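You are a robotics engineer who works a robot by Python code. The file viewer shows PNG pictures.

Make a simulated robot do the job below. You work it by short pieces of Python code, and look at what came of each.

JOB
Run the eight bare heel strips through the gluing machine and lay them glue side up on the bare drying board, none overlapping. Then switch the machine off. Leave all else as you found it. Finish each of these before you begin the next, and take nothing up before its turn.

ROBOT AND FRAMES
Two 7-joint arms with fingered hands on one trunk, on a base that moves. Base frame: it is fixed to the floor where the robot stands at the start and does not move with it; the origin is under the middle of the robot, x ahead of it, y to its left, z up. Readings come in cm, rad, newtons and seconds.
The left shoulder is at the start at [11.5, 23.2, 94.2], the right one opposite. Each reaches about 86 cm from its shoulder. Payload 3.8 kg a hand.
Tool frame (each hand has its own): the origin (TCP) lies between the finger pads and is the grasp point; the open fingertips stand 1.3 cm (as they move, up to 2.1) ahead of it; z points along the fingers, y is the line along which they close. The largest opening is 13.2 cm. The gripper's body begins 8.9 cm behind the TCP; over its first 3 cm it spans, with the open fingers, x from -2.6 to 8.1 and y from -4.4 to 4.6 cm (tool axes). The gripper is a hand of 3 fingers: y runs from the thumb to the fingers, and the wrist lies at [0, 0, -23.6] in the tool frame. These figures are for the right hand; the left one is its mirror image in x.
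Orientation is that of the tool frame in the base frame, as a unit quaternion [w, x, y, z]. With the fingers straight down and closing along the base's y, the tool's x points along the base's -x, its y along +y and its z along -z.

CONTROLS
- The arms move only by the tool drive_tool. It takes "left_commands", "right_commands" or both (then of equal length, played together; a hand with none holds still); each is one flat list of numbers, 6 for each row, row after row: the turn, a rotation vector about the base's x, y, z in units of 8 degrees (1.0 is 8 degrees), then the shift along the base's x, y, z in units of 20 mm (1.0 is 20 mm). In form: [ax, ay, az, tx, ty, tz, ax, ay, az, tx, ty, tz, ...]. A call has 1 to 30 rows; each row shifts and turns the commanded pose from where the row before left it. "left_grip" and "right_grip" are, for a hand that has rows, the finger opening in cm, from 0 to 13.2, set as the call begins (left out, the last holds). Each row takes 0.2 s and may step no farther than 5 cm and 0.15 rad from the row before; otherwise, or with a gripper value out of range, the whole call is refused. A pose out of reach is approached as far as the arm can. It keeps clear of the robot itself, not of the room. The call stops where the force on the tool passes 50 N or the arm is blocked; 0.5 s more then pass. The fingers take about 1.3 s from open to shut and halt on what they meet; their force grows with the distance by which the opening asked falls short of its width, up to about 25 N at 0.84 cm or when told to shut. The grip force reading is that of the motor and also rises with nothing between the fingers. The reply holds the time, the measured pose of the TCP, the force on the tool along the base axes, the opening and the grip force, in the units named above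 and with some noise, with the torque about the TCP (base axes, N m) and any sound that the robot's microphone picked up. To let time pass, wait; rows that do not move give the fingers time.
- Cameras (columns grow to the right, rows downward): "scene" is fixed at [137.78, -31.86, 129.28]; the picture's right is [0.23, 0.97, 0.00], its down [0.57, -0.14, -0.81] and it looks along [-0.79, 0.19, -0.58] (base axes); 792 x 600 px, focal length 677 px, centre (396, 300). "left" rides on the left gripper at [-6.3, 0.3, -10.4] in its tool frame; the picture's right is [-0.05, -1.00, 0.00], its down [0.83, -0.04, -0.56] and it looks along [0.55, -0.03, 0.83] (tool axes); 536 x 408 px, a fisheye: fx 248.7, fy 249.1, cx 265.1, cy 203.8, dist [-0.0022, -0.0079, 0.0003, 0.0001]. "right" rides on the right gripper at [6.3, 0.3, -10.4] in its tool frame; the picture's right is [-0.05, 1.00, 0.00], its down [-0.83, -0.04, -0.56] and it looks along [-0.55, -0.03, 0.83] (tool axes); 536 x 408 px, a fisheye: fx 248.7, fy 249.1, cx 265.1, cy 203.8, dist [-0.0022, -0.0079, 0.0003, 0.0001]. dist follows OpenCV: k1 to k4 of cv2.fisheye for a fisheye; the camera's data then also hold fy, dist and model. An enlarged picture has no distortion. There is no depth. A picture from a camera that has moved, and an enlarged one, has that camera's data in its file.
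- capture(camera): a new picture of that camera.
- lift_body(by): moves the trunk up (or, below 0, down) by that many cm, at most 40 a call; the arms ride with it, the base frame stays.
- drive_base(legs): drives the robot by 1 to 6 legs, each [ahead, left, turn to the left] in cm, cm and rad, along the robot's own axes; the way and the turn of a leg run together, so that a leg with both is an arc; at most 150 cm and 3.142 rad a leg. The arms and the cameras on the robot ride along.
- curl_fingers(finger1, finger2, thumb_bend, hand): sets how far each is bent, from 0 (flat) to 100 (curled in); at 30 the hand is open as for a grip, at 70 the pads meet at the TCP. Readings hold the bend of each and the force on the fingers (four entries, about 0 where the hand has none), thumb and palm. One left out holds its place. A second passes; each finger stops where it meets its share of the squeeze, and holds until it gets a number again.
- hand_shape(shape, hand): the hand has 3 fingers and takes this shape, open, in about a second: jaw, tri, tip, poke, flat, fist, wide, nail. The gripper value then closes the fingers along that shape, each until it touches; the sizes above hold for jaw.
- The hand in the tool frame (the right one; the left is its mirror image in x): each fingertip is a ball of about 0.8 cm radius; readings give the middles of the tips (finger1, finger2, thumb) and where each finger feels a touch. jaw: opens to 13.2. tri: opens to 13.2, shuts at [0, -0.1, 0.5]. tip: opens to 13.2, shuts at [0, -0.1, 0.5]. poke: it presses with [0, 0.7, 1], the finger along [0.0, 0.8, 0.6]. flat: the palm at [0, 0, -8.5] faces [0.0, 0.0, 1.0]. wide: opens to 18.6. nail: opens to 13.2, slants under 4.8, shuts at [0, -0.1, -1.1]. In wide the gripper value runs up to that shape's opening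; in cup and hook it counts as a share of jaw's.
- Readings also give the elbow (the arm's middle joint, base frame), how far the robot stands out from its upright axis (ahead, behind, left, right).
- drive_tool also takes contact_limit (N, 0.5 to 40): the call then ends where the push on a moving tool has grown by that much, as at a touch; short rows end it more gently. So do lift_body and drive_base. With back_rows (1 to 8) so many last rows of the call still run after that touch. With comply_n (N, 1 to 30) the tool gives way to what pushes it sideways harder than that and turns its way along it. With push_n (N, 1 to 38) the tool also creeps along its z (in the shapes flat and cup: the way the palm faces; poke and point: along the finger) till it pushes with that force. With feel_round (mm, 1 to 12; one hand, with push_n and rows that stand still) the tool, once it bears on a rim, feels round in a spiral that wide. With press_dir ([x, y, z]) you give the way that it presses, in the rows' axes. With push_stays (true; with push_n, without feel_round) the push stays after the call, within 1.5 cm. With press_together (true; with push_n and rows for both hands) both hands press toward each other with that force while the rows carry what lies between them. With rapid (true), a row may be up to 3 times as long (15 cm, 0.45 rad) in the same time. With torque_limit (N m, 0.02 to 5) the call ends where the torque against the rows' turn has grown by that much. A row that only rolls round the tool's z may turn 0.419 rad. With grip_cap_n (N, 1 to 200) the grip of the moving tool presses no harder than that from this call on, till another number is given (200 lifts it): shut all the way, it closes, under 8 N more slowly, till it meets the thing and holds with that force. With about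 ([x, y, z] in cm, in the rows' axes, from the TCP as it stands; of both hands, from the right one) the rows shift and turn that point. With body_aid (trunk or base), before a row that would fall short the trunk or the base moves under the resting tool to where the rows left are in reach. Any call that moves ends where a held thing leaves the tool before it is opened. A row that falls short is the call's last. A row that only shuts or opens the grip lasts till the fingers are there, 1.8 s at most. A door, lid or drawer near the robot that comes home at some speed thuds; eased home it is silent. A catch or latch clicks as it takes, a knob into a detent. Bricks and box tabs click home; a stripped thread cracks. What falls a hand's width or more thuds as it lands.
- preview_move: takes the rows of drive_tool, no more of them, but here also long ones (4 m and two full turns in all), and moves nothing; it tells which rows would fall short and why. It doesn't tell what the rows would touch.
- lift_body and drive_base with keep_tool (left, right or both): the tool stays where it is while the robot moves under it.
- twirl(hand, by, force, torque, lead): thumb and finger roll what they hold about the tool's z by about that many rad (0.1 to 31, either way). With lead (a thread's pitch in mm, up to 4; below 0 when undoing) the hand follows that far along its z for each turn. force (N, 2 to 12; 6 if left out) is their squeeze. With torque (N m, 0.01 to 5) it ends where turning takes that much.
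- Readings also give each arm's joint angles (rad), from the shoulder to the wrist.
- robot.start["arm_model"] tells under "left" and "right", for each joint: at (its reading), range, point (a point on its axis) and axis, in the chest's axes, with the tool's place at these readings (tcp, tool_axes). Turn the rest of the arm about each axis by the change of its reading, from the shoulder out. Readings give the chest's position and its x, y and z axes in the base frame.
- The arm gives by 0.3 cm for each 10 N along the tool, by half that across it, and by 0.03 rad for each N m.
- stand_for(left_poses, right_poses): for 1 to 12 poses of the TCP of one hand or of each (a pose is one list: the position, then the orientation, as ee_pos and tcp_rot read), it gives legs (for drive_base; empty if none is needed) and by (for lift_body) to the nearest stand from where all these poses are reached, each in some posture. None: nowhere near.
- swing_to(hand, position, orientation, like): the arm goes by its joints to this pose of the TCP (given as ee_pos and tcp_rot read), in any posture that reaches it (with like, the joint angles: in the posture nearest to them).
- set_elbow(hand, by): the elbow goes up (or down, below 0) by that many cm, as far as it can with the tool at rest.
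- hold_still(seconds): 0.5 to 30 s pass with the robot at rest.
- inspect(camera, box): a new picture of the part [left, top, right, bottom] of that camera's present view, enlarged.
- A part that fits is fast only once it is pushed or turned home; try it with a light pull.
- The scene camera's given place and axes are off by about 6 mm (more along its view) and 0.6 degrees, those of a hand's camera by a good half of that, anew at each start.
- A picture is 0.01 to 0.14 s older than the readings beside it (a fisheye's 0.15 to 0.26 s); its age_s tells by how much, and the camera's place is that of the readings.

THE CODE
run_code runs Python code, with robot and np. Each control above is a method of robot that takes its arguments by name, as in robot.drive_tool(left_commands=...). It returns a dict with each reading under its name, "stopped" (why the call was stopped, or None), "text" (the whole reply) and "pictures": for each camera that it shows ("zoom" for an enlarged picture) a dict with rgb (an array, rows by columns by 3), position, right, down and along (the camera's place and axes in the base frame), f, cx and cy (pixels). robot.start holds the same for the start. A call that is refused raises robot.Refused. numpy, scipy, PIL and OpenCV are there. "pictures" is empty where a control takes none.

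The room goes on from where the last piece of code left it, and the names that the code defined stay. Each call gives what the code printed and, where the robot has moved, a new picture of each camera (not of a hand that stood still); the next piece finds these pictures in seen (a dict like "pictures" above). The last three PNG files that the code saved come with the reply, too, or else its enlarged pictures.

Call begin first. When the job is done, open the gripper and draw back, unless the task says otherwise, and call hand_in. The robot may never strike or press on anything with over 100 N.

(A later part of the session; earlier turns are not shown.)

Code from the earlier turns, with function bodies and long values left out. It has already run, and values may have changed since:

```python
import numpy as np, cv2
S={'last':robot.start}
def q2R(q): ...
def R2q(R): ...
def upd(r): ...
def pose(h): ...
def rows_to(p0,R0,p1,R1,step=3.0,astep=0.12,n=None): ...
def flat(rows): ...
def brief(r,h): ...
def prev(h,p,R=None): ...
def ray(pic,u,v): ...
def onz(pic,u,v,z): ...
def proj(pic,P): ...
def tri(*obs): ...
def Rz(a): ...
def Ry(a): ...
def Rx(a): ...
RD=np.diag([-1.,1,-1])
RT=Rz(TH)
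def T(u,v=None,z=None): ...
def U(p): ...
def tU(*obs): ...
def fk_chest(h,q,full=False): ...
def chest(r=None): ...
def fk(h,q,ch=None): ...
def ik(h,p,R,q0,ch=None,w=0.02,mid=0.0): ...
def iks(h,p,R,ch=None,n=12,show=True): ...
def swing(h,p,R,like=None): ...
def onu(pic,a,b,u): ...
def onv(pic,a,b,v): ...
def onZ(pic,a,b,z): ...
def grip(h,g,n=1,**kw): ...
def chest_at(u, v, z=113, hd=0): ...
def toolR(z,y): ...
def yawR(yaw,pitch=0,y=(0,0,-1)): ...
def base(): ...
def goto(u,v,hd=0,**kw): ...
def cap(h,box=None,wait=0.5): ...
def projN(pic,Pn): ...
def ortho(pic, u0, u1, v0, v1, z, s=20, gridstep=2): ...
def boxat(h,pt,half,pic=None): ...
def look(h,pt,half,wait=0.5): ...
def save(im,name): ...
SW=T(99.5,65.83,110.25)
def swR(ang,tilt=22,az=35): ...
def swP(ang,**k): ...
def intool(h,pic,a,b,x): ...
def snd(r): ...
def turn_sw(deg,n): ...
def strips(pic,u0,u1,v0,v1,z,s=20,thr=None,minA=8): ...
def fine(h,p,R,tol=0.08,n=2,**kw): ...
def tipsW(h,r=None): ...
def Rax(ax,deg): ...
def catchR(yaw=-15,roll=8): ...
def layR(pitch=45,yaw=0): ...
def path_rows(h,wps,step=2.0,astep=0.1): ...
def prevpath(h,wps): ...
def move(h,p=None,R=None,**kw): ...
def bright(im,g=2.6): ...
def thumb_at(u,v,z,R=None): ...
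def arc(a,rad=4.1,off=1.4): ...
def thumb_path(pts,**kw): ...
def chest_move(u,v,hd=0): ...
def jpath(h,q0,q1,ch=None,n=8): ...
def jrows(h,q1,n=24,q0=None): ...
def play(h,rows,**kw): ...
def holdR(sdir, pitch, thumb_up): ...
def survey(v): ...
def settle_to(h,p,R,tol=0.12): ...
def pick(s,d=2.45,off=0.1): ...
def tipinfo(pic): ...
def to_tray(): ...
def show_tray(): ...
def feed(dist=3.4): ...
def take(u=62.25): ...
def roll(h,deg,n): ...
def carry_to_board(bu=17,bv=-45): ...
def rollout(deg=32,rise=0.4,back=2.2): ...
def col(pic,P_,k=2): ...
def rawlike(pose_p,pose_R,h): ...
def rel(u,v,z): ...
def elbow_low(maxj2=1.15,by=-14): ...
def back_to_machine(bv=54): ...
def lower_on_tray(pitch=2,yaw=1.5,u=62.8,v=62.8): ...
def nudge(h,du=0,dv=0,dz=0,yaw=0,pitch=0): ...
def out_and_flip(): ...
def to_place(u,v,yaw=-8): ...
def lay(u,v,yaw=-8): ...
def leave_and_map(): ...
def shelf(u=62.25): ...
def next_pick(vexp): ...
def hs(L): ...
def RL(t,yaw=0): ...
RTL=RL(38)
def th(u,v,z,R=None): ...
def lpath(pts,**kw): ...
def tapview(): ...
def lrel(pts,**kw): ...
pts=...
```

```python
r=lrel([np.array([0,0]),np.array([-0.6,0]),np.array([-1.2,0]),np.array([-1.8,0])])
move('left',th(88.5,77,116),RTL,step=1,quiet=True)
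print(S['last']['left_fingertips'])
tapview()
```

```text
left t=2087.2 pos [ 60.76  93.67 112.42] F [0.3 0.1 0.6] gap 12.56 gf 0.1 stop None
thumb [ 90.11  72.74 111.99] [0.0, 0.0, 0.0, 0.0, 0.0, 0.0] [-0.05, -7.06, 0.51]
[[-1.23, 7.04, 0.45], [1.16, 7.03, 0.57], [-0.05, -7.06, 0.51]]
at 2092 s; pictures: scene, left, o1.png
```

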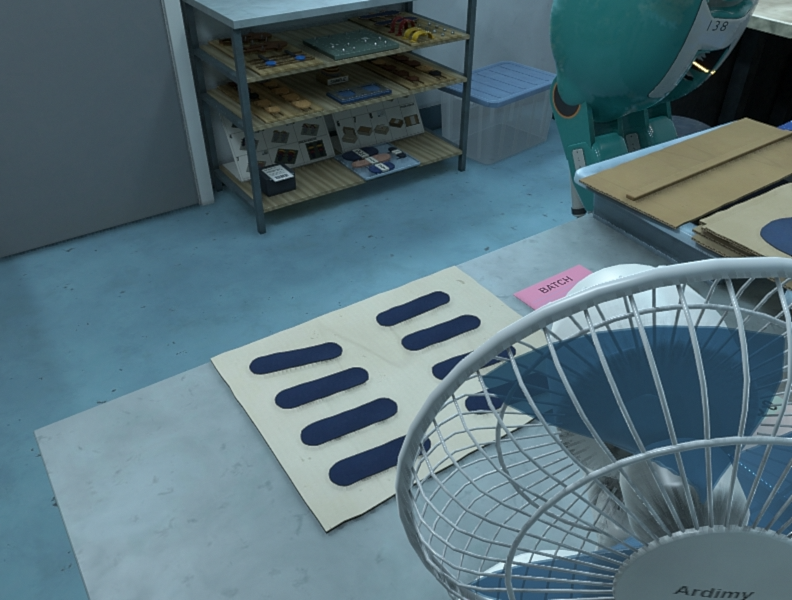

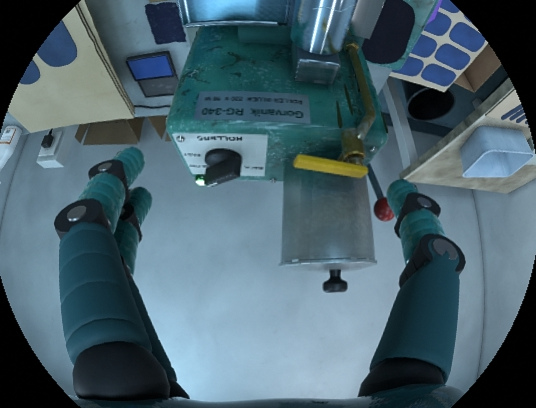

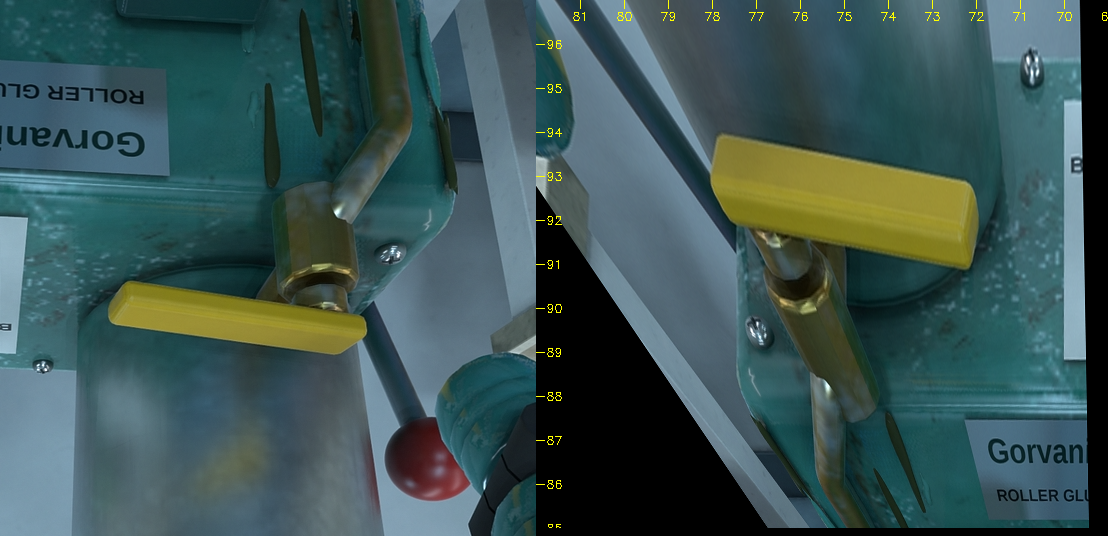

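```python
RT2=RL(38,15)
move('left',th(89.3,73.0,113.5,RT2),RT2,step=1,quiet=True)
r=move('left',th(90.3,73.0,112.15,RT2),RT2,step=0.5,contact_limit=3); print(r['stopped'],U(tipsW('left')[2]))
pts=[np.array([90.3+0.25*i,73.0]) for i in range(10)]
r=lrel(pts,contact_limit=26)
for k in range(4):
    if r['stopped']: break
    F=np.linalg.norm(r['left_force']) if 'left_force' in r else 0
    r=lrel([np.array([0,0]),np.array([0.12,0]),np.array([0.24,0])],contact_limit=5)
    if r['left_finger forces'][4]>24 or U(tipsW('left')[2])[0]>92.2: break
tapview()
```

```text
left t=2096.7 pos [ 62.12  94.59 112.52] F [ 0.4  0.4 -0.4] gap 12.56 gf 0.0 stop None
   err [ 0.    0.   -0.02] ang 0.007 j [ 1.98  0.79 -1.07  1.36  1.06 -1.66 -0.39]
None [ 90.36  72.94 112.08]
left t=2099.3 pos [ 63.7   95.22 112.55] F [-10.7  -6.8  -1.2] gap 12.56 gf 0.0 stop None
thumb [ 91.7   73.35 112.31] [0.0, 0.1, 0.1, 0.0, 11.5, 0.0] [0.05, -7.52, 0.3]
   >> left_touch: [-, -, [0.35, -7.2, 0.59]]
left t=2100.6 pos [ 63.64  95.27 112.52] F [-14.1  -6.6  -1. ] gap 12.48 gf 0.1 stop None
thumb [ 91.64  73.16 112.28] [0.1, 0.0, 0.0, 0.0, 15.8, 0.0] [0.03, -7.28, 0.32]
   >> left_touch: [-, -, [0.43, -6.98, 0.69]]
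left t=2101.7 pos [ 63.8   95.46 112.66] F [-18.7  -8.5  -2.2] gap 12.49 gf 0.1 stop None
thumb [ 91.81  73.24 112.34] [0.0, 0.1, 0.0, 0.0, 20.2, 0.0] [0.0, -7.25, 0.37]
   >> left_touch: [-, -, [0.43, -6.95, 0.73]]
left t=2102.8 pos [ 63.93  95.39 112.74] F [-20.5  -7.4  -1.3] gap 12.55 gf 0.0 stop None
thumb [ 91.85  73.11 112.43] [0.0, 0.0, 0.0, 0.0, 22.2, 0.0] [0.0, -7.25, 0.37]
   >> left_touch: [-, -, [0.35, -6.97, 0.66]]
left t=2103.8 pos [ 64.11  95.53 112.61] F [-21.2  -6.9  -1.5] gap 12.47 gf 0.0 stop None
thumb [ 92.16  73.1  112.31] [0.0, 0.1, 0.1, 0.1, 22.5, 0.0] [0.03, -7.15, 0.42]
   >> left_touch: [-, -, [0.43, -7.01, 0.87]]
at 2106 s; pictures: scene, left, o1.png
```

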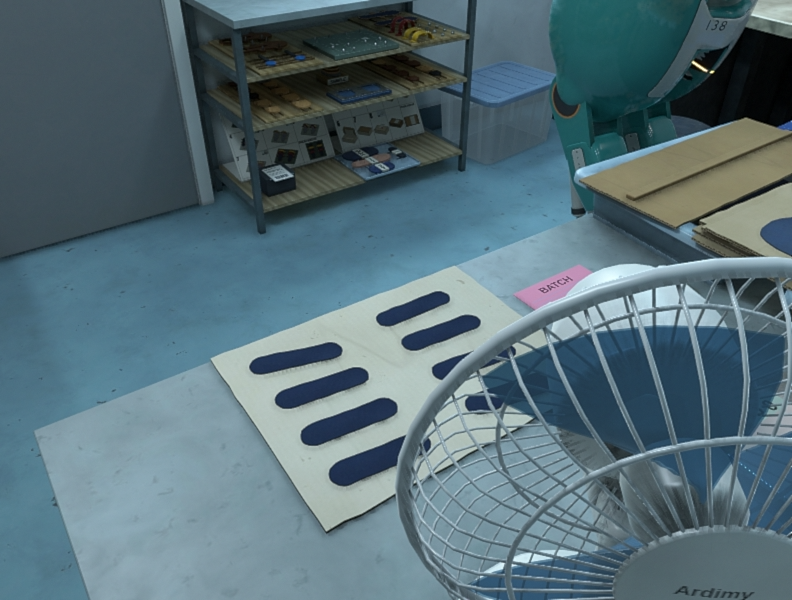

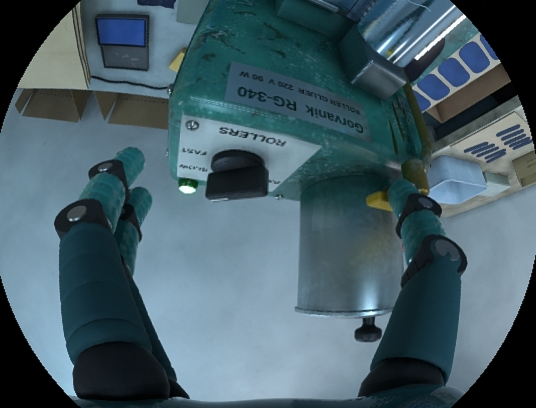

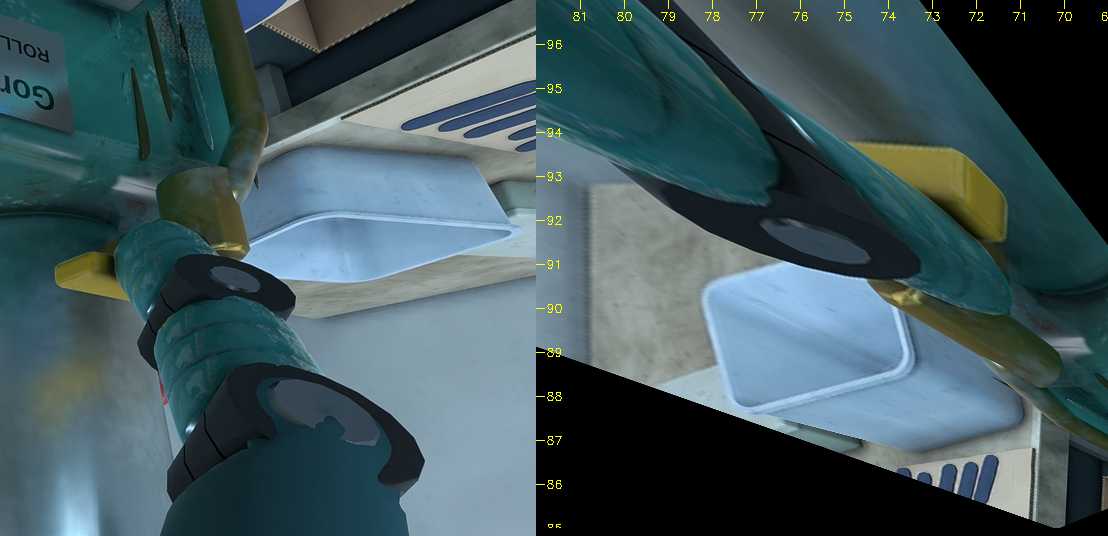

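```python
for k in range(3):
    r=lrel([np.array([0,0]),np.array([0.1,0]),np.array([0.2,0])],contact_limit=5)
    if r['stopped'] or r['left_finger forces'][4]>25: break
r=lrel([np.array([-0.6*i,0]) for i in range(6)])
move('left',th(88.5,77,116),RTL,step=1,quiet=True)
tapview()
```

```text
left t=2108.6 pos [ 64.27  95.46 112.68] F [-20.7  -9.7  -1.2] gap 12.51 gf 0.1 stop None
thumb [ 92.15  73.   112.32] [0.0, 0.0, 0.0, 0.0, 22.7, 0.0] [-0.09, -7.21, 0.36]
   >> left_touch: [-, -, [0.4, -7.15, 0.78]]
left t=2109.6 pos [ 64.41  95.43 112.73] F [-20.8 -10.3  -1.7] gap 12.52 gf 0.1 stop None
thumb [ 92.33  72.97 112.41] [0.0, 0.1, 0.0, 0.0, 24.1, 0.1] [0.02, -7.24, 0.4]
   >> left_touch: [-, -, [0.47, -7.22, 0.85]]
left t=2110.5 pos [ 64.54  95.61 112.55] F [-23.  -12.4  -3. ] gap 12.51 gf 0.1 stop None
thumb [ 92.49  73.08 112.22] [0.1, 0.0, 0.0, 0.0, 26.7, 0.0] [0.02, -7.24, 0.4]
   >> left_touch: [-, -, [0.56, -7.36, 0.87]]
left t=2112.2 pos [ 62.74  94.91 112.61] F [-0.2  0.2 -0.4] gap 12.33 gf 0.0 stop None
thumb [ 91.14  72.82 112.26] [0.0, 0.0, 0.0, 0.0, 0.0, 0.0] [0.05, -6.84, 0.48]
at 2116 s; pictures: scene, left, o1.png
```

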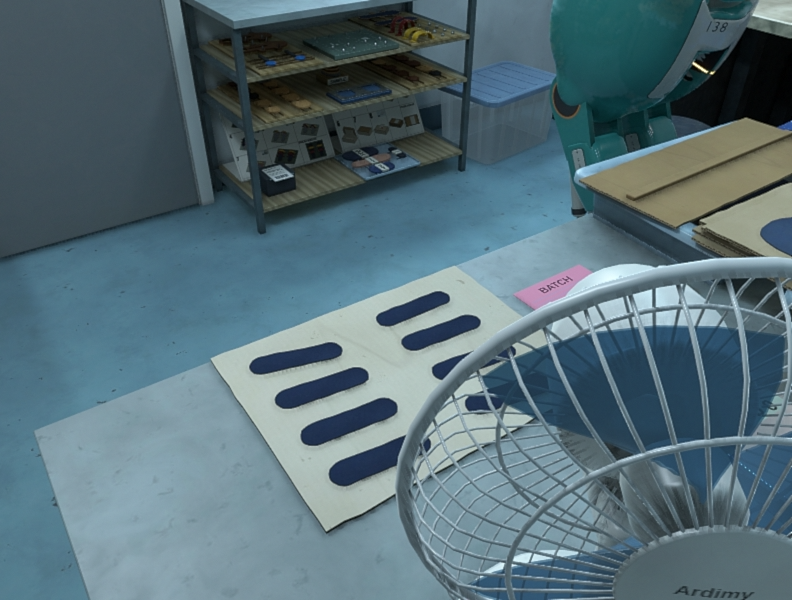

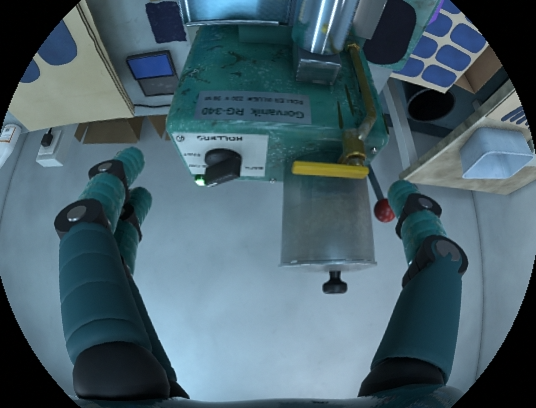

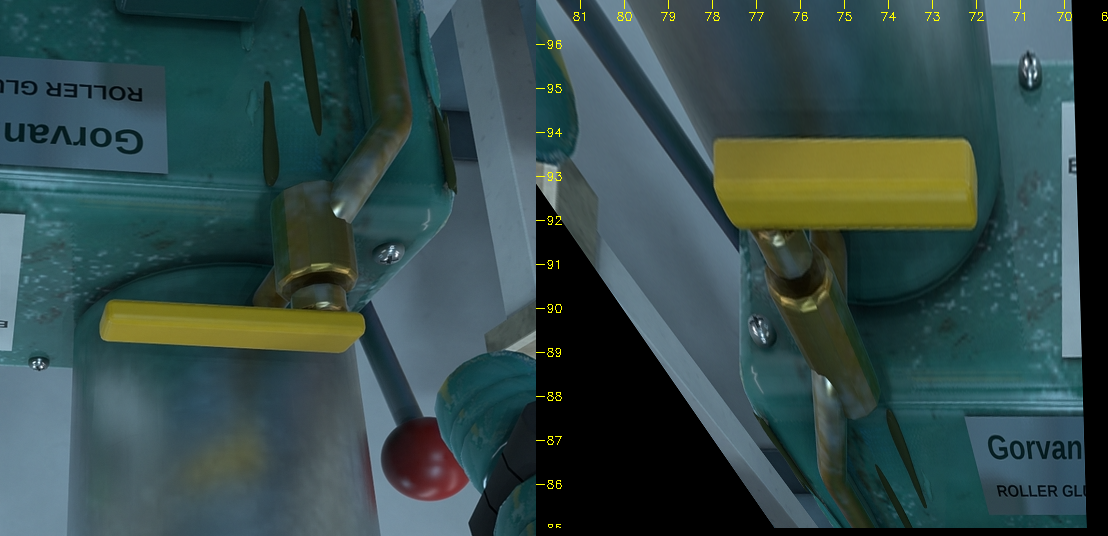

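```python
move('left',T(82,70,118),RL(62),step=2,astep=0.08)
r=upd(robot.set_elbow(hand='left',by=-14)); print(U(r['left_elbow']),r['left_joint angles'],r['stopped'])
move('left',T(73,86,118),RL(80),step=2,astep=0.08); print(U(S['last']['left_elbow']))
move('right',rel(46,-22,118),RT@Rz(10)@Ry(-20)@RD,step=2.5)
r=upd(robot.hand_shape(shape='jaw',hand='right'))
r=goto(25,60,30); snd(r); print(U(r['left_elbow']),U(r['right_elbow']))
```

```text
left t=2120.0 pos [ 51.4   94.74 117.96] F [ 0.9 -0.7  0.5] gap 12.38 gf 0.0 stop None
   err [-0.07  0.   -0.04] ang 0.004 j [ 1.84  1.22 -0.95  2.16  0.89 -1.55 -0.26]
[ 59.35  90.61 107.57] [1.45, 0.761, -0.319, 2.136, 0.534, -1.953, -0.716] None
left t=2125.3 pos [ 37.44 106.54 117.99] F [-0.3 -0.4  0.1] gap 12.38 gf 0.0 stop None
   err [ 0.11  0.09 -0.01] ang 0.010 j [ 0.12  1.66  0.52  2.51  0.59 -1.06 -0.25]
[ 32.26 110.01 117.23]
right t=2127.0 pos [ 54.8   55.07 117.95] F [ 0.8 -0.2  0.7] gap 8.89 gf 0.0 stop None
   err [ 0.2   0.08 -0.05] ang 0.003 j [ 2.03  1.39 -1.02  1.91  1.81 -1.72 -0.69]
base [22.92 59.86 30.11] None L [ 49.11 112.16 118.02] R [ 74.4   64.1  118.11]
[  1.53 112.17 117.97] [ 67.9   31.79 128.2 ]
at 2131 s; pictures: scene, right, left
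```

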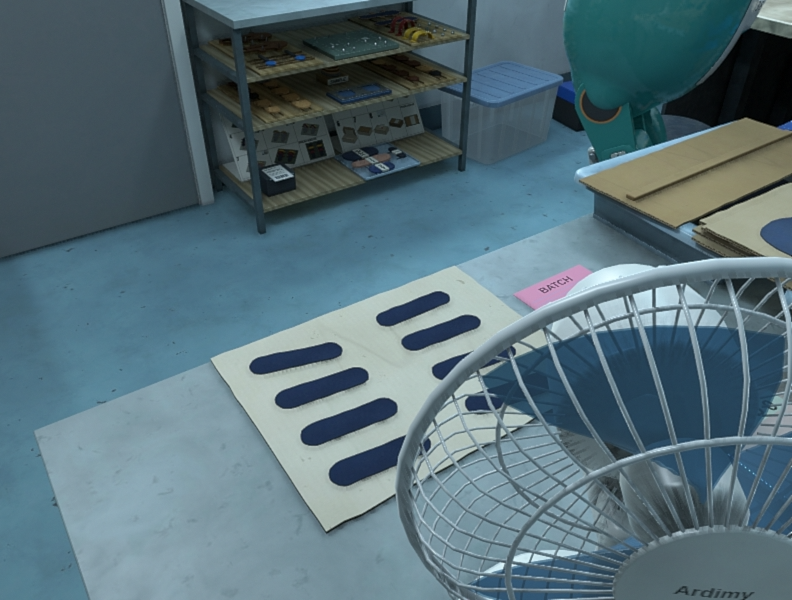

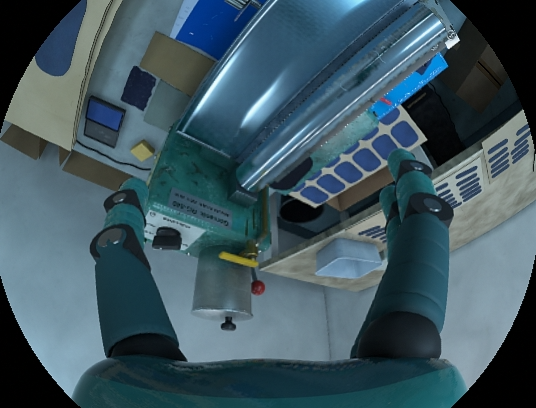

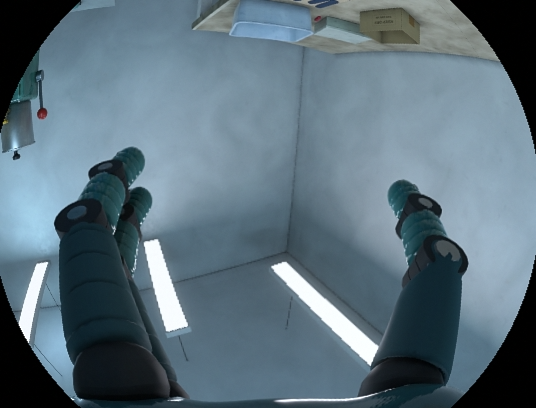

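```python
r=goto(25.3,60,30); snd(r)
q=S['last']['right_joint angles']
for a in (-47,0):
    print(ik('right',swP(a)+[0,0,0.5],swR(a),q))
move('right',swP(-47)+T(-8,-5,8),swR(-25),step=2,astep=0.08,grip=2.8)
move('right',swP(-47)+T(-1.5,-1,5),swR(-47),step=1.5,astep=0.08)
pic=look('right',SW+[0,0,0.75],70)
save(hs([pic['rgb'],ortho(pic,94,106,60,72,111,s=44,gridstep=1)]),'o1'); print([U(t) for t in tipsW('right')])
```

```text
base [25.01 59.92 29.82] None L [ 51.5  112.22 118.02] R [ 76.49  64.07 118.06]
(array([ 1.99,  0.95, -1.26,  0.97,  1.35, -1.68,  0.19]), 0.0002476662558737278, 0.3233056678800865)
(array([ 1.91,  1.12, -1.19,  1.09,  1.56, -1.5 , -0.64]), 3.177684027694714e-05, 0.5097119652095183)
right t=2138.3 pos [ 63.5   89.65 118.65] F [-1.1 -0.3  0.4] gap 2.84 gf 0.0 stop None
   err [ 0.04  0.1  -0.02] ang 0.005 j [ 2.03  1.28 -1.15  1.45  1.54 -1.77  0.  ]
right t=2140.3 pos [ 68.08  95.64 115.58] F [ 0.2 -0.3 -0.1] gap 2.84 gf 0.0 stop None
   err [-0.01  0.02 -0.09] ang 0.007 j [ 2.05  0.98 -1.24  1.    1.36 -1.77  0.17]
[array([ 98.8 ,  67.22, 115.21]), array([100.21,  65.51, 115.92]), array([ 96.44,  63.27, 114.71])]
at 2142 s; pictures: scene, right, left, o1.png
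```

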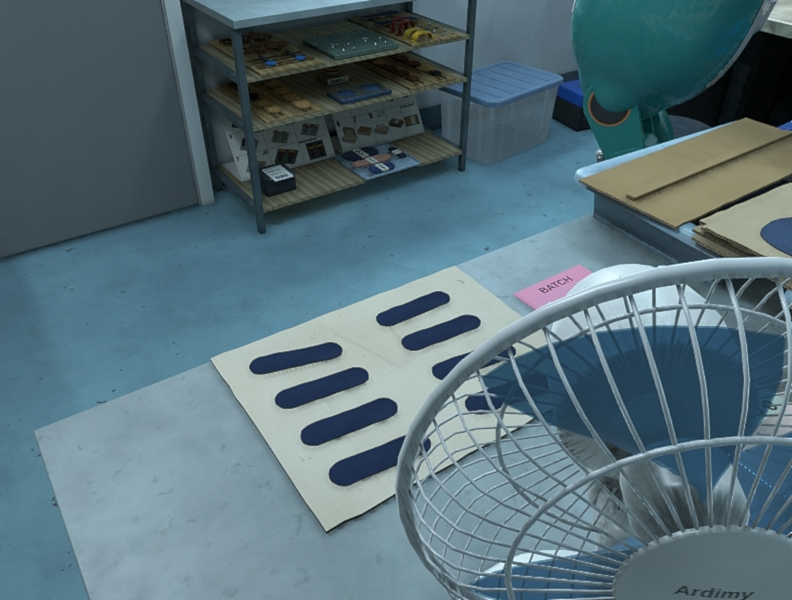

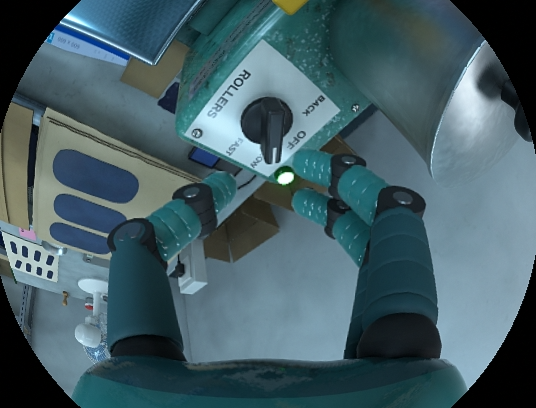

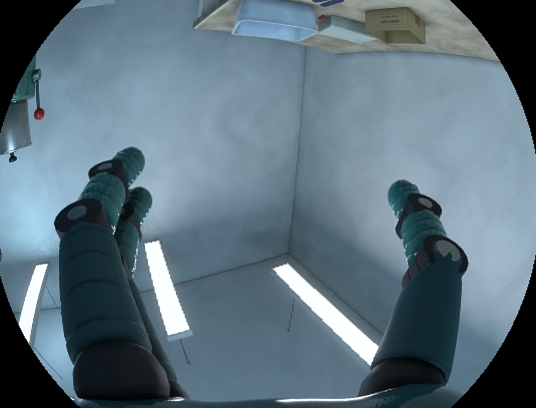

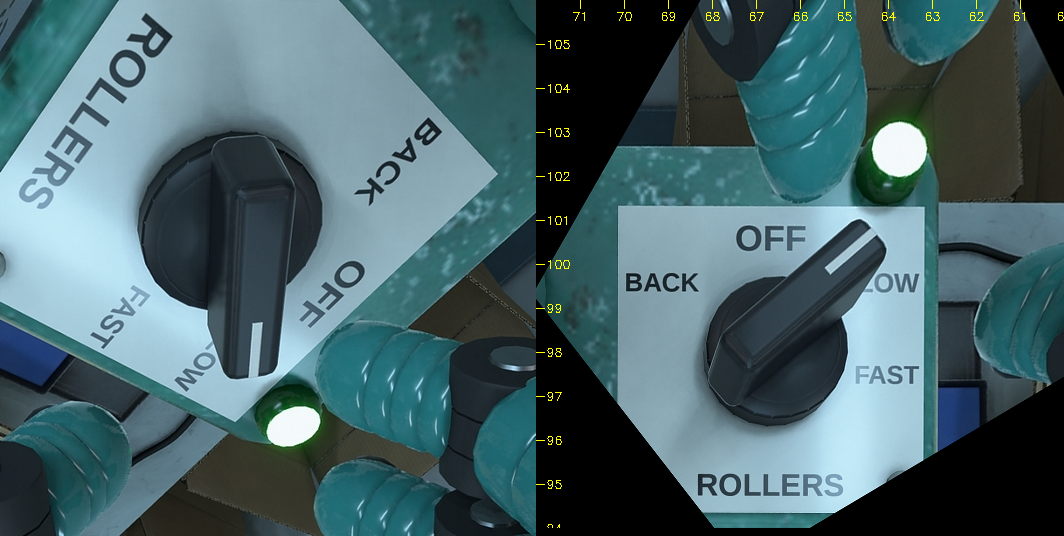

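```python
move('right',swP(-46)+[0,0,2.6],swR(-46),step=0.8,quiet=True)
r=move('right',swP(-46)+[0,0,0.45],swR(-46),step=0.35,contact_limit=3); print(r['stopped'],[U(t) for t in tipsW('right')])
assert not r['stopped']
r=grip('right',0,n=5,grip_cap_n=15); brief(r,'right'); print(r['right_finger forces'],[U(t) for t in tipsW('right')]); snd(r)
pic=cap('right',[175,100,365,280]); save(pic['rgb'],'o1')
```

```text
right t=2147.7 pos [ 69.18  97.06 111.18] F [0.1 0.4 0.3] gap 2.84 gf 0.1 stop None
   err [ 0.05 -0.03  0.06] ang 0.006 j [ 2.01  0.97 -1.3   1.    1.38 -1.67  0.19]
None [array([100.33,  68.18, 110.82]), array([101.75,  66.48, 111.52]), array([ 98.  ,  64.23, 110.28])]
right t=2149.8 pos [ 69.12  96.97 111.25] F [-1.4 -2.1  0.5] gap 0.56 gf 15.3 stop None
[7.0, 6.4, 0.0, 0.0, 15.7, 0.0] [array([ 99.47,  67.3 , 110.59]), array([100.84,  65.55, 111.36]), array([ 98.56,  64.79, 110.5 ])]
   >> right_touch: [[1.21, 0.48, 0.32], [-1.19, 0.47, 0.46], [0.02, -0.83, 0.61]]
at 2151 s; pictures: scene, right, o1.png
```

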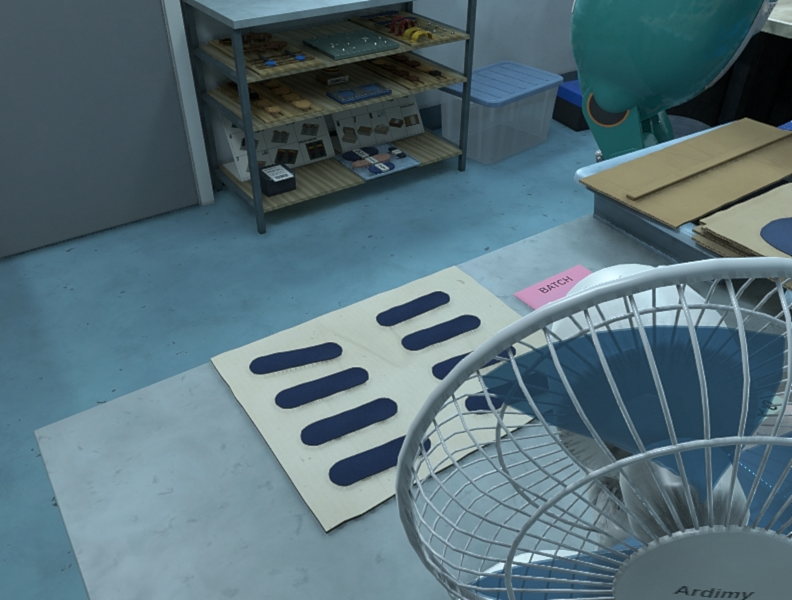

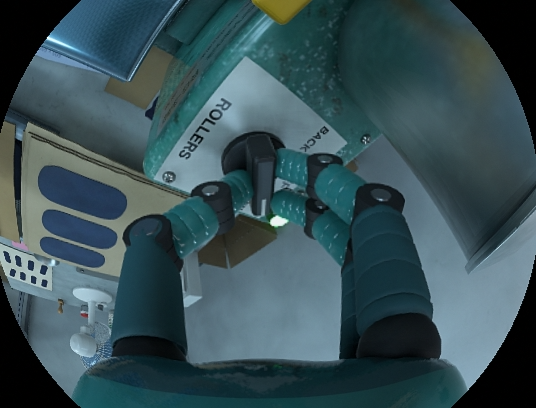

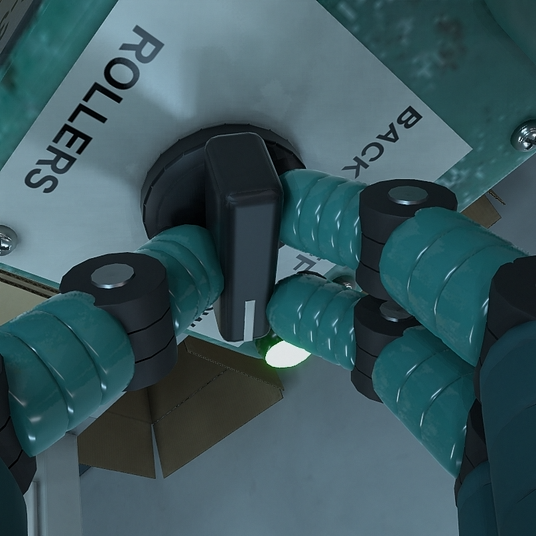

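```python
r=turn_sw(25,8); assert not r['stopped']
r=turn_sw(21,8)
pic=cap('right',[175,100,365,280]); save(pic['rgb'],'o1')
```

```text
right t=2155.4 pos [ 69.14  96.9  111.16] F [-2.7  0.3  2.2] gap 0.73 gf 15.2 stop None
[-0.01, -0.03, -0.02] [8.3, 7.6, 0.1, 0.1, 15.9, 0.0]
   >> right_touch: [[1.18, 0.55, 0.47], [-1.16, 0.52, 0.45], [-0.04, -0.63, 0.51]]
   >> heard: click
right t=2157.3 pos [ 69.17  96.9  111.15] F [-4.3 -1.5 -0.4] gap 0.86 gf 15.3 stop None
[-0.05, -0.02, 0.02] [7.9, 7.5, 0.0, 0.0, 15.6, 0.0]
   >> right_touch: [[1.06, 0.45, 0.41], [-1.07, 0.49, 0.34], [-0.01, -0.68, 0.48]]
at 2158 s; pictures: scene, right, o1.png
```

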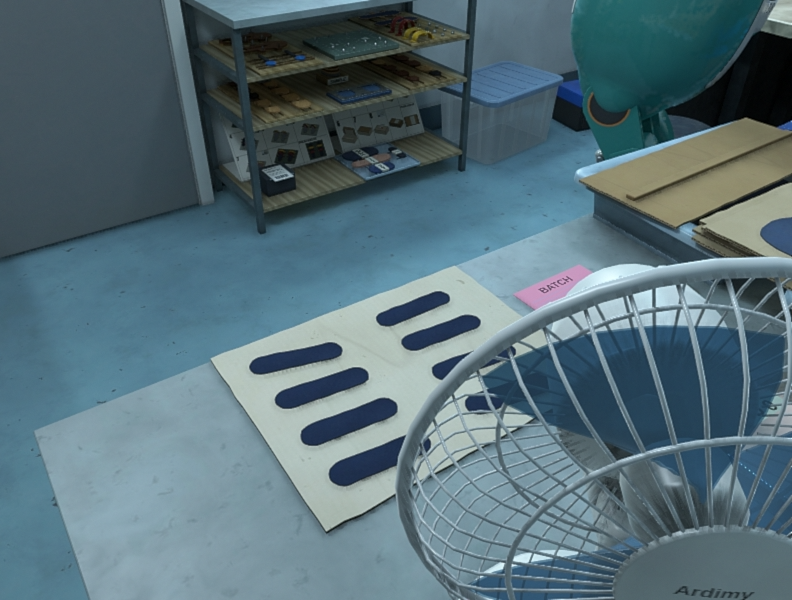

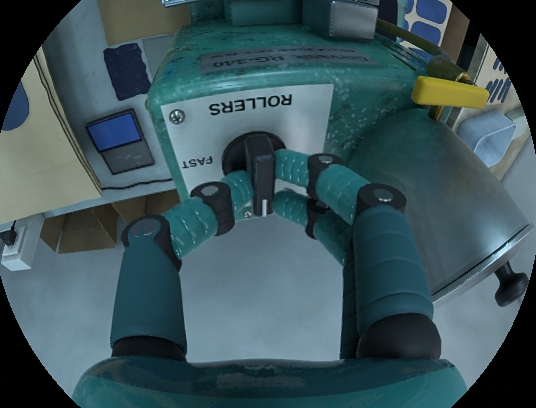

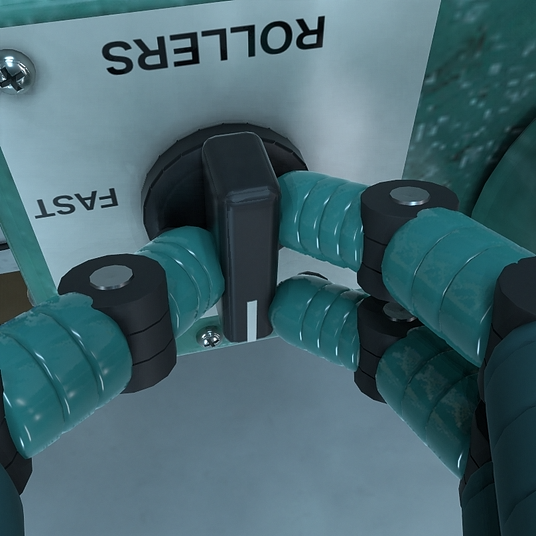

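```python
r=grip('right',2.6,n=4); snd(r); print(r['right_finger forces'])
r=move('right',swP(0)+T(-0.6,-0.8,3.2),swR(0),step=0.6,contact_limit=4); snd(r)
move('right',swP(0)+T(-3,-2.5,6.5),swR(-15),step=1.2,astep=0.08)
pic=look('right',SW+[0,0,0.75],80)
save(hs([pic['rgb'],ortho(pic,94,106,60,72,111,s=44,gridstep=1)]),'o1')
```

```text
[0.1, 0.0, 0.0, 0.0, 0.0, 0.0]
right t=2162.0 pos [ 69.13  96.16 113.71] F [ 0.2 -0.6 -0.5] gap 2.72 gf 0.1 stop None
   err [ 0.2   0.15 -0.16] ang 0.010 j [ 1.94  1.13 -1.15  1.06  1.56 -1.56 -0.66]
right t=2163.2 pos [ 67.38  93.46 117.16] F [-0.6 -0.4  0.1] gap 2.72 gf 0.2 stop None
   err [ 0.08 -0.11 -0.01] ang 0.004 j [ 2.01  1.18 -1.16  1.21  1.51 -1.67 -0.31]
at 2164 s; pictures: scene, right, o1.png
```

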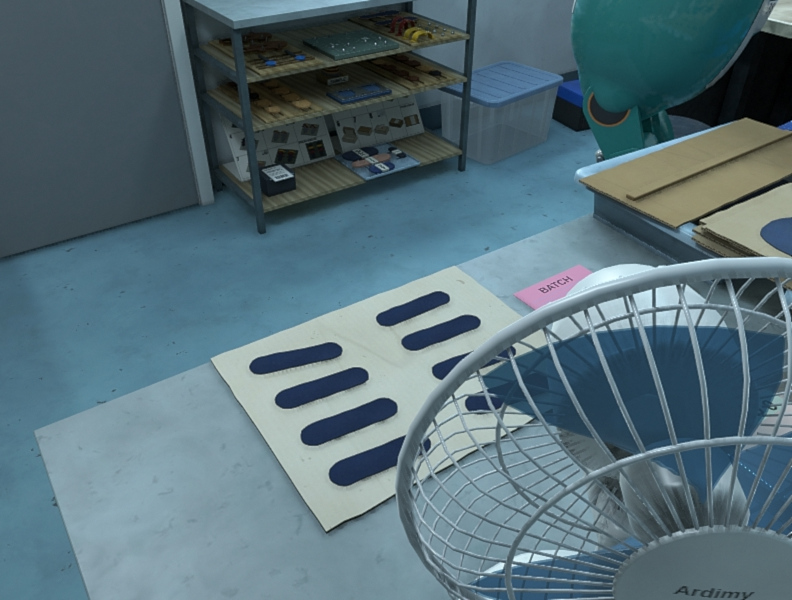

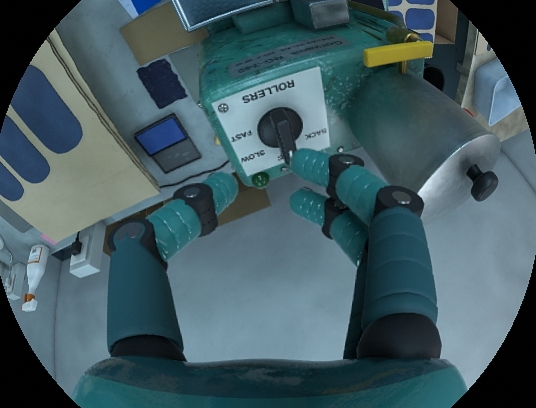

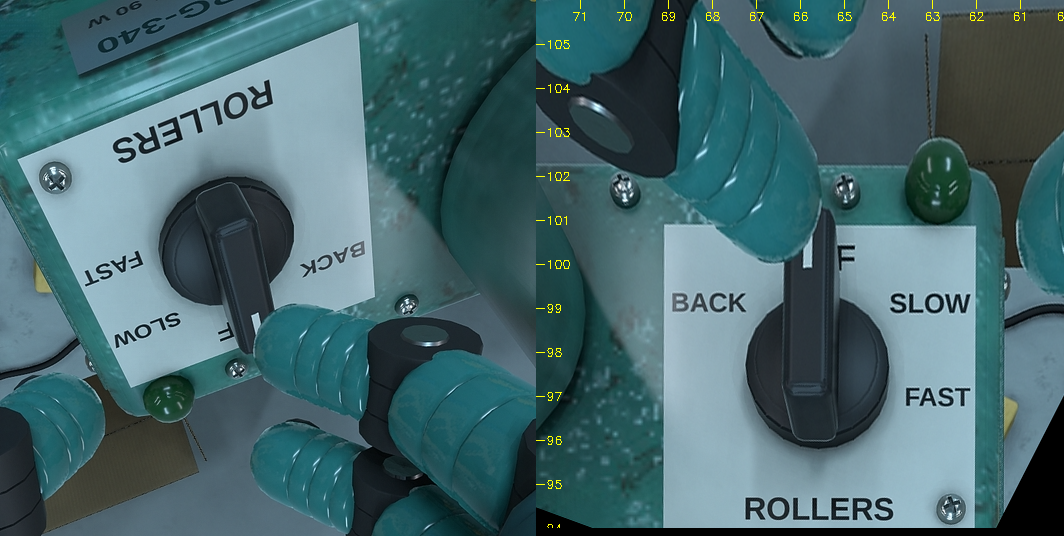

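```python
move('right',T(78,62,118),RT@Rz(40)@Ry(-20)@RD,step=2,astep=0.08)
r=grip('right',13,n=3,grip_cap_n=200)
a=look('right',T(78,75,101),60)['rgb']; b=look('right',T(78,75,101),60,2.3)['rgb']
print('roller picture difference',np.abs(a.astype(float)-b).mean(), (np.abs(a.astype(float)-b).max(2)>50).sum())
save(hs([a,b]),'o1')
r=goto(2,45,0); snd(r)
r=grip('left',13,n=3,grip_cap_n=200)
z=robot.inspect(camera='scene',box=[200,255,580,540])['pictures']['zoom']['rgb']; save(z,'o2')
now=robot.capture(camera='scene')['pictures']['scene']['rgb']; save(hs([robot.start['pictures']['scene']['rgb'],now]),'o3')
```

```text
right t=2166.7 pos [ 50.65  85.81 118.09] F [-0.5  0.5 -0.5] gap 2.72 gf 0.1 stop None
   err [ 0.05 -0.02  0.09] ang 0.004 j [ 1.98  1.44 -0.99  1.9   1.8  -1.72 -0.77]
roller picture difference 1.5828297876290192 13
base [-0.64 50.85  0.54] None L [ 48.25  84.12 118.08] R [ 46.72  27.29 118.06]
at 2175 s; pictures: scene, right, left, o1.png, o2.png, o3.png
```

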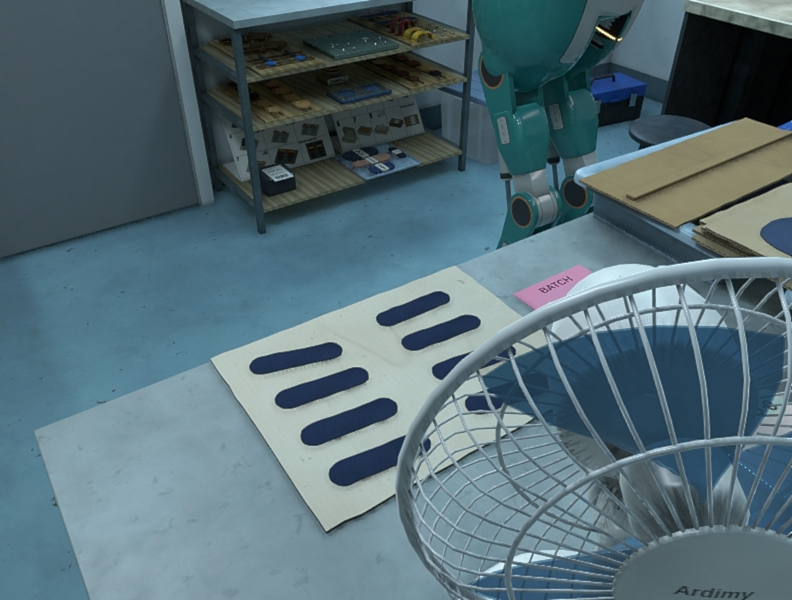

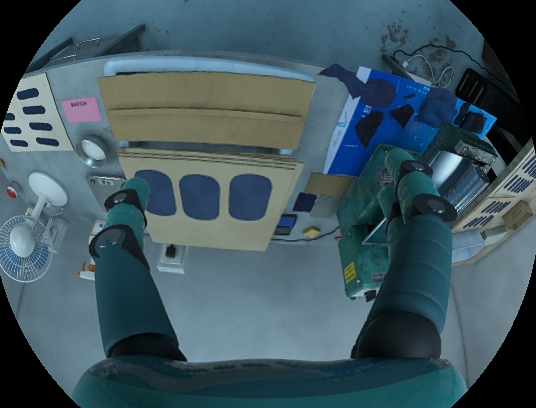

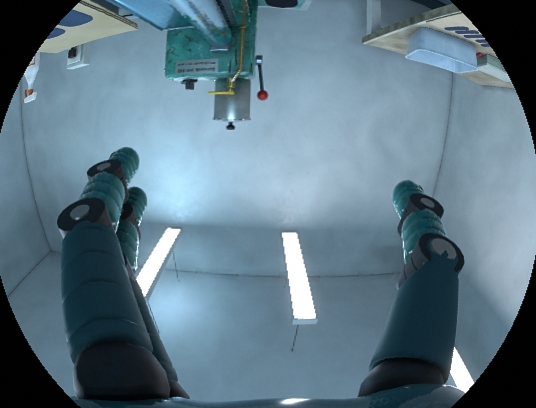

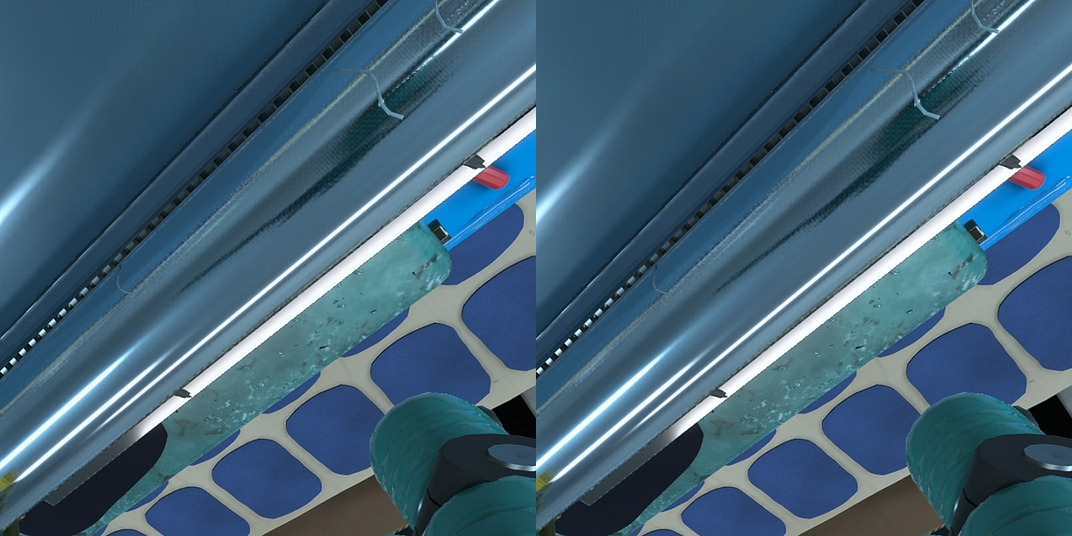

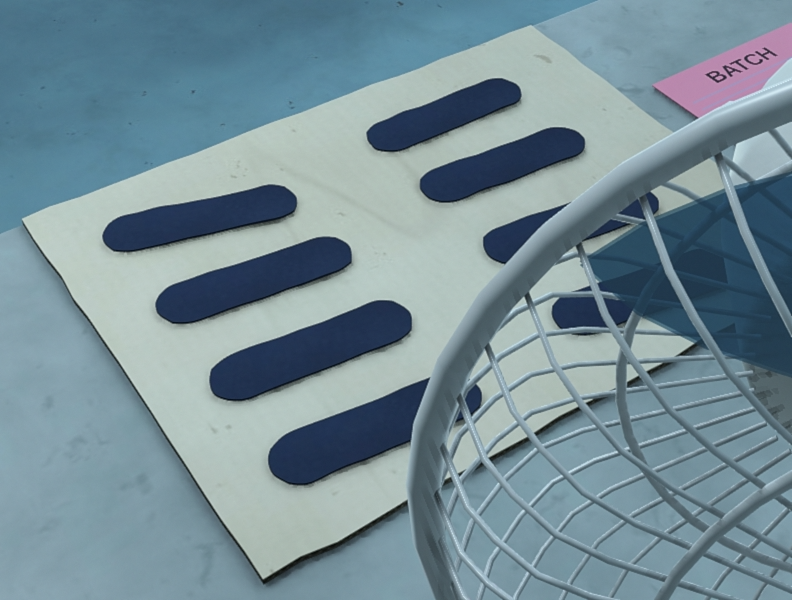

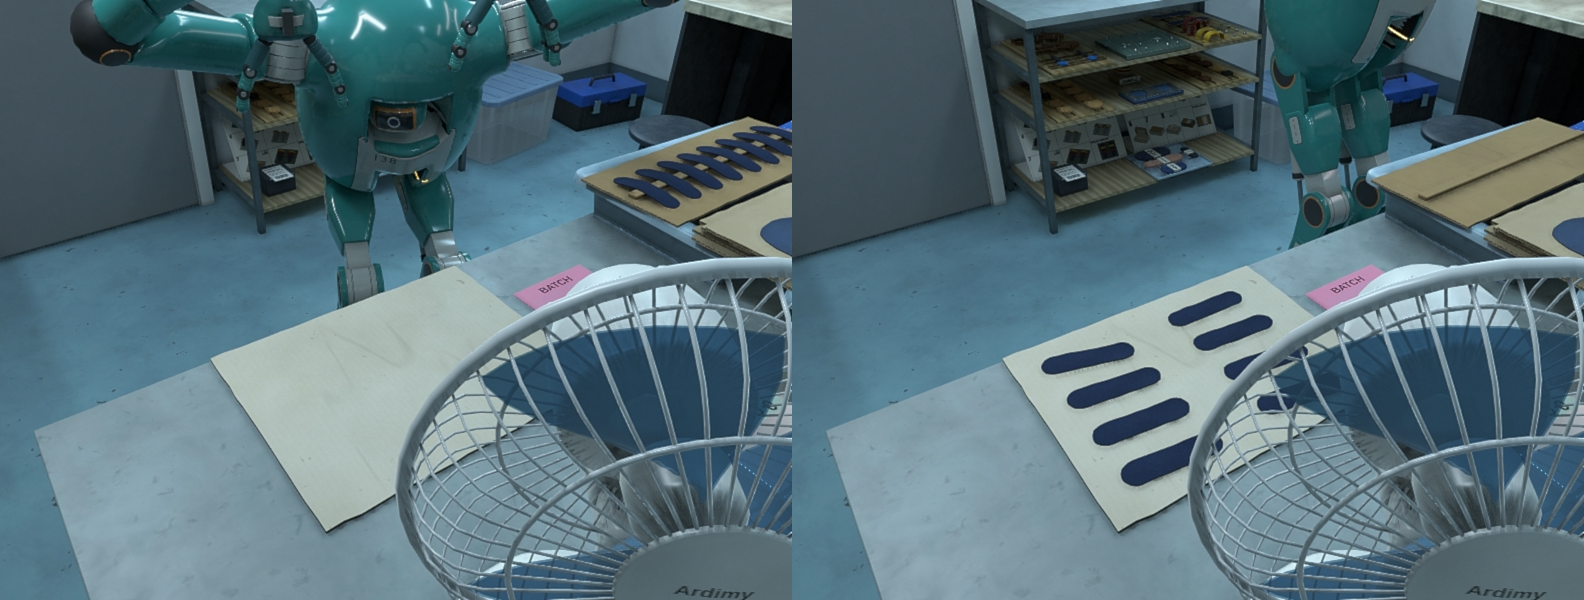

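Request:
hand_in()

```text
Handed in.
```

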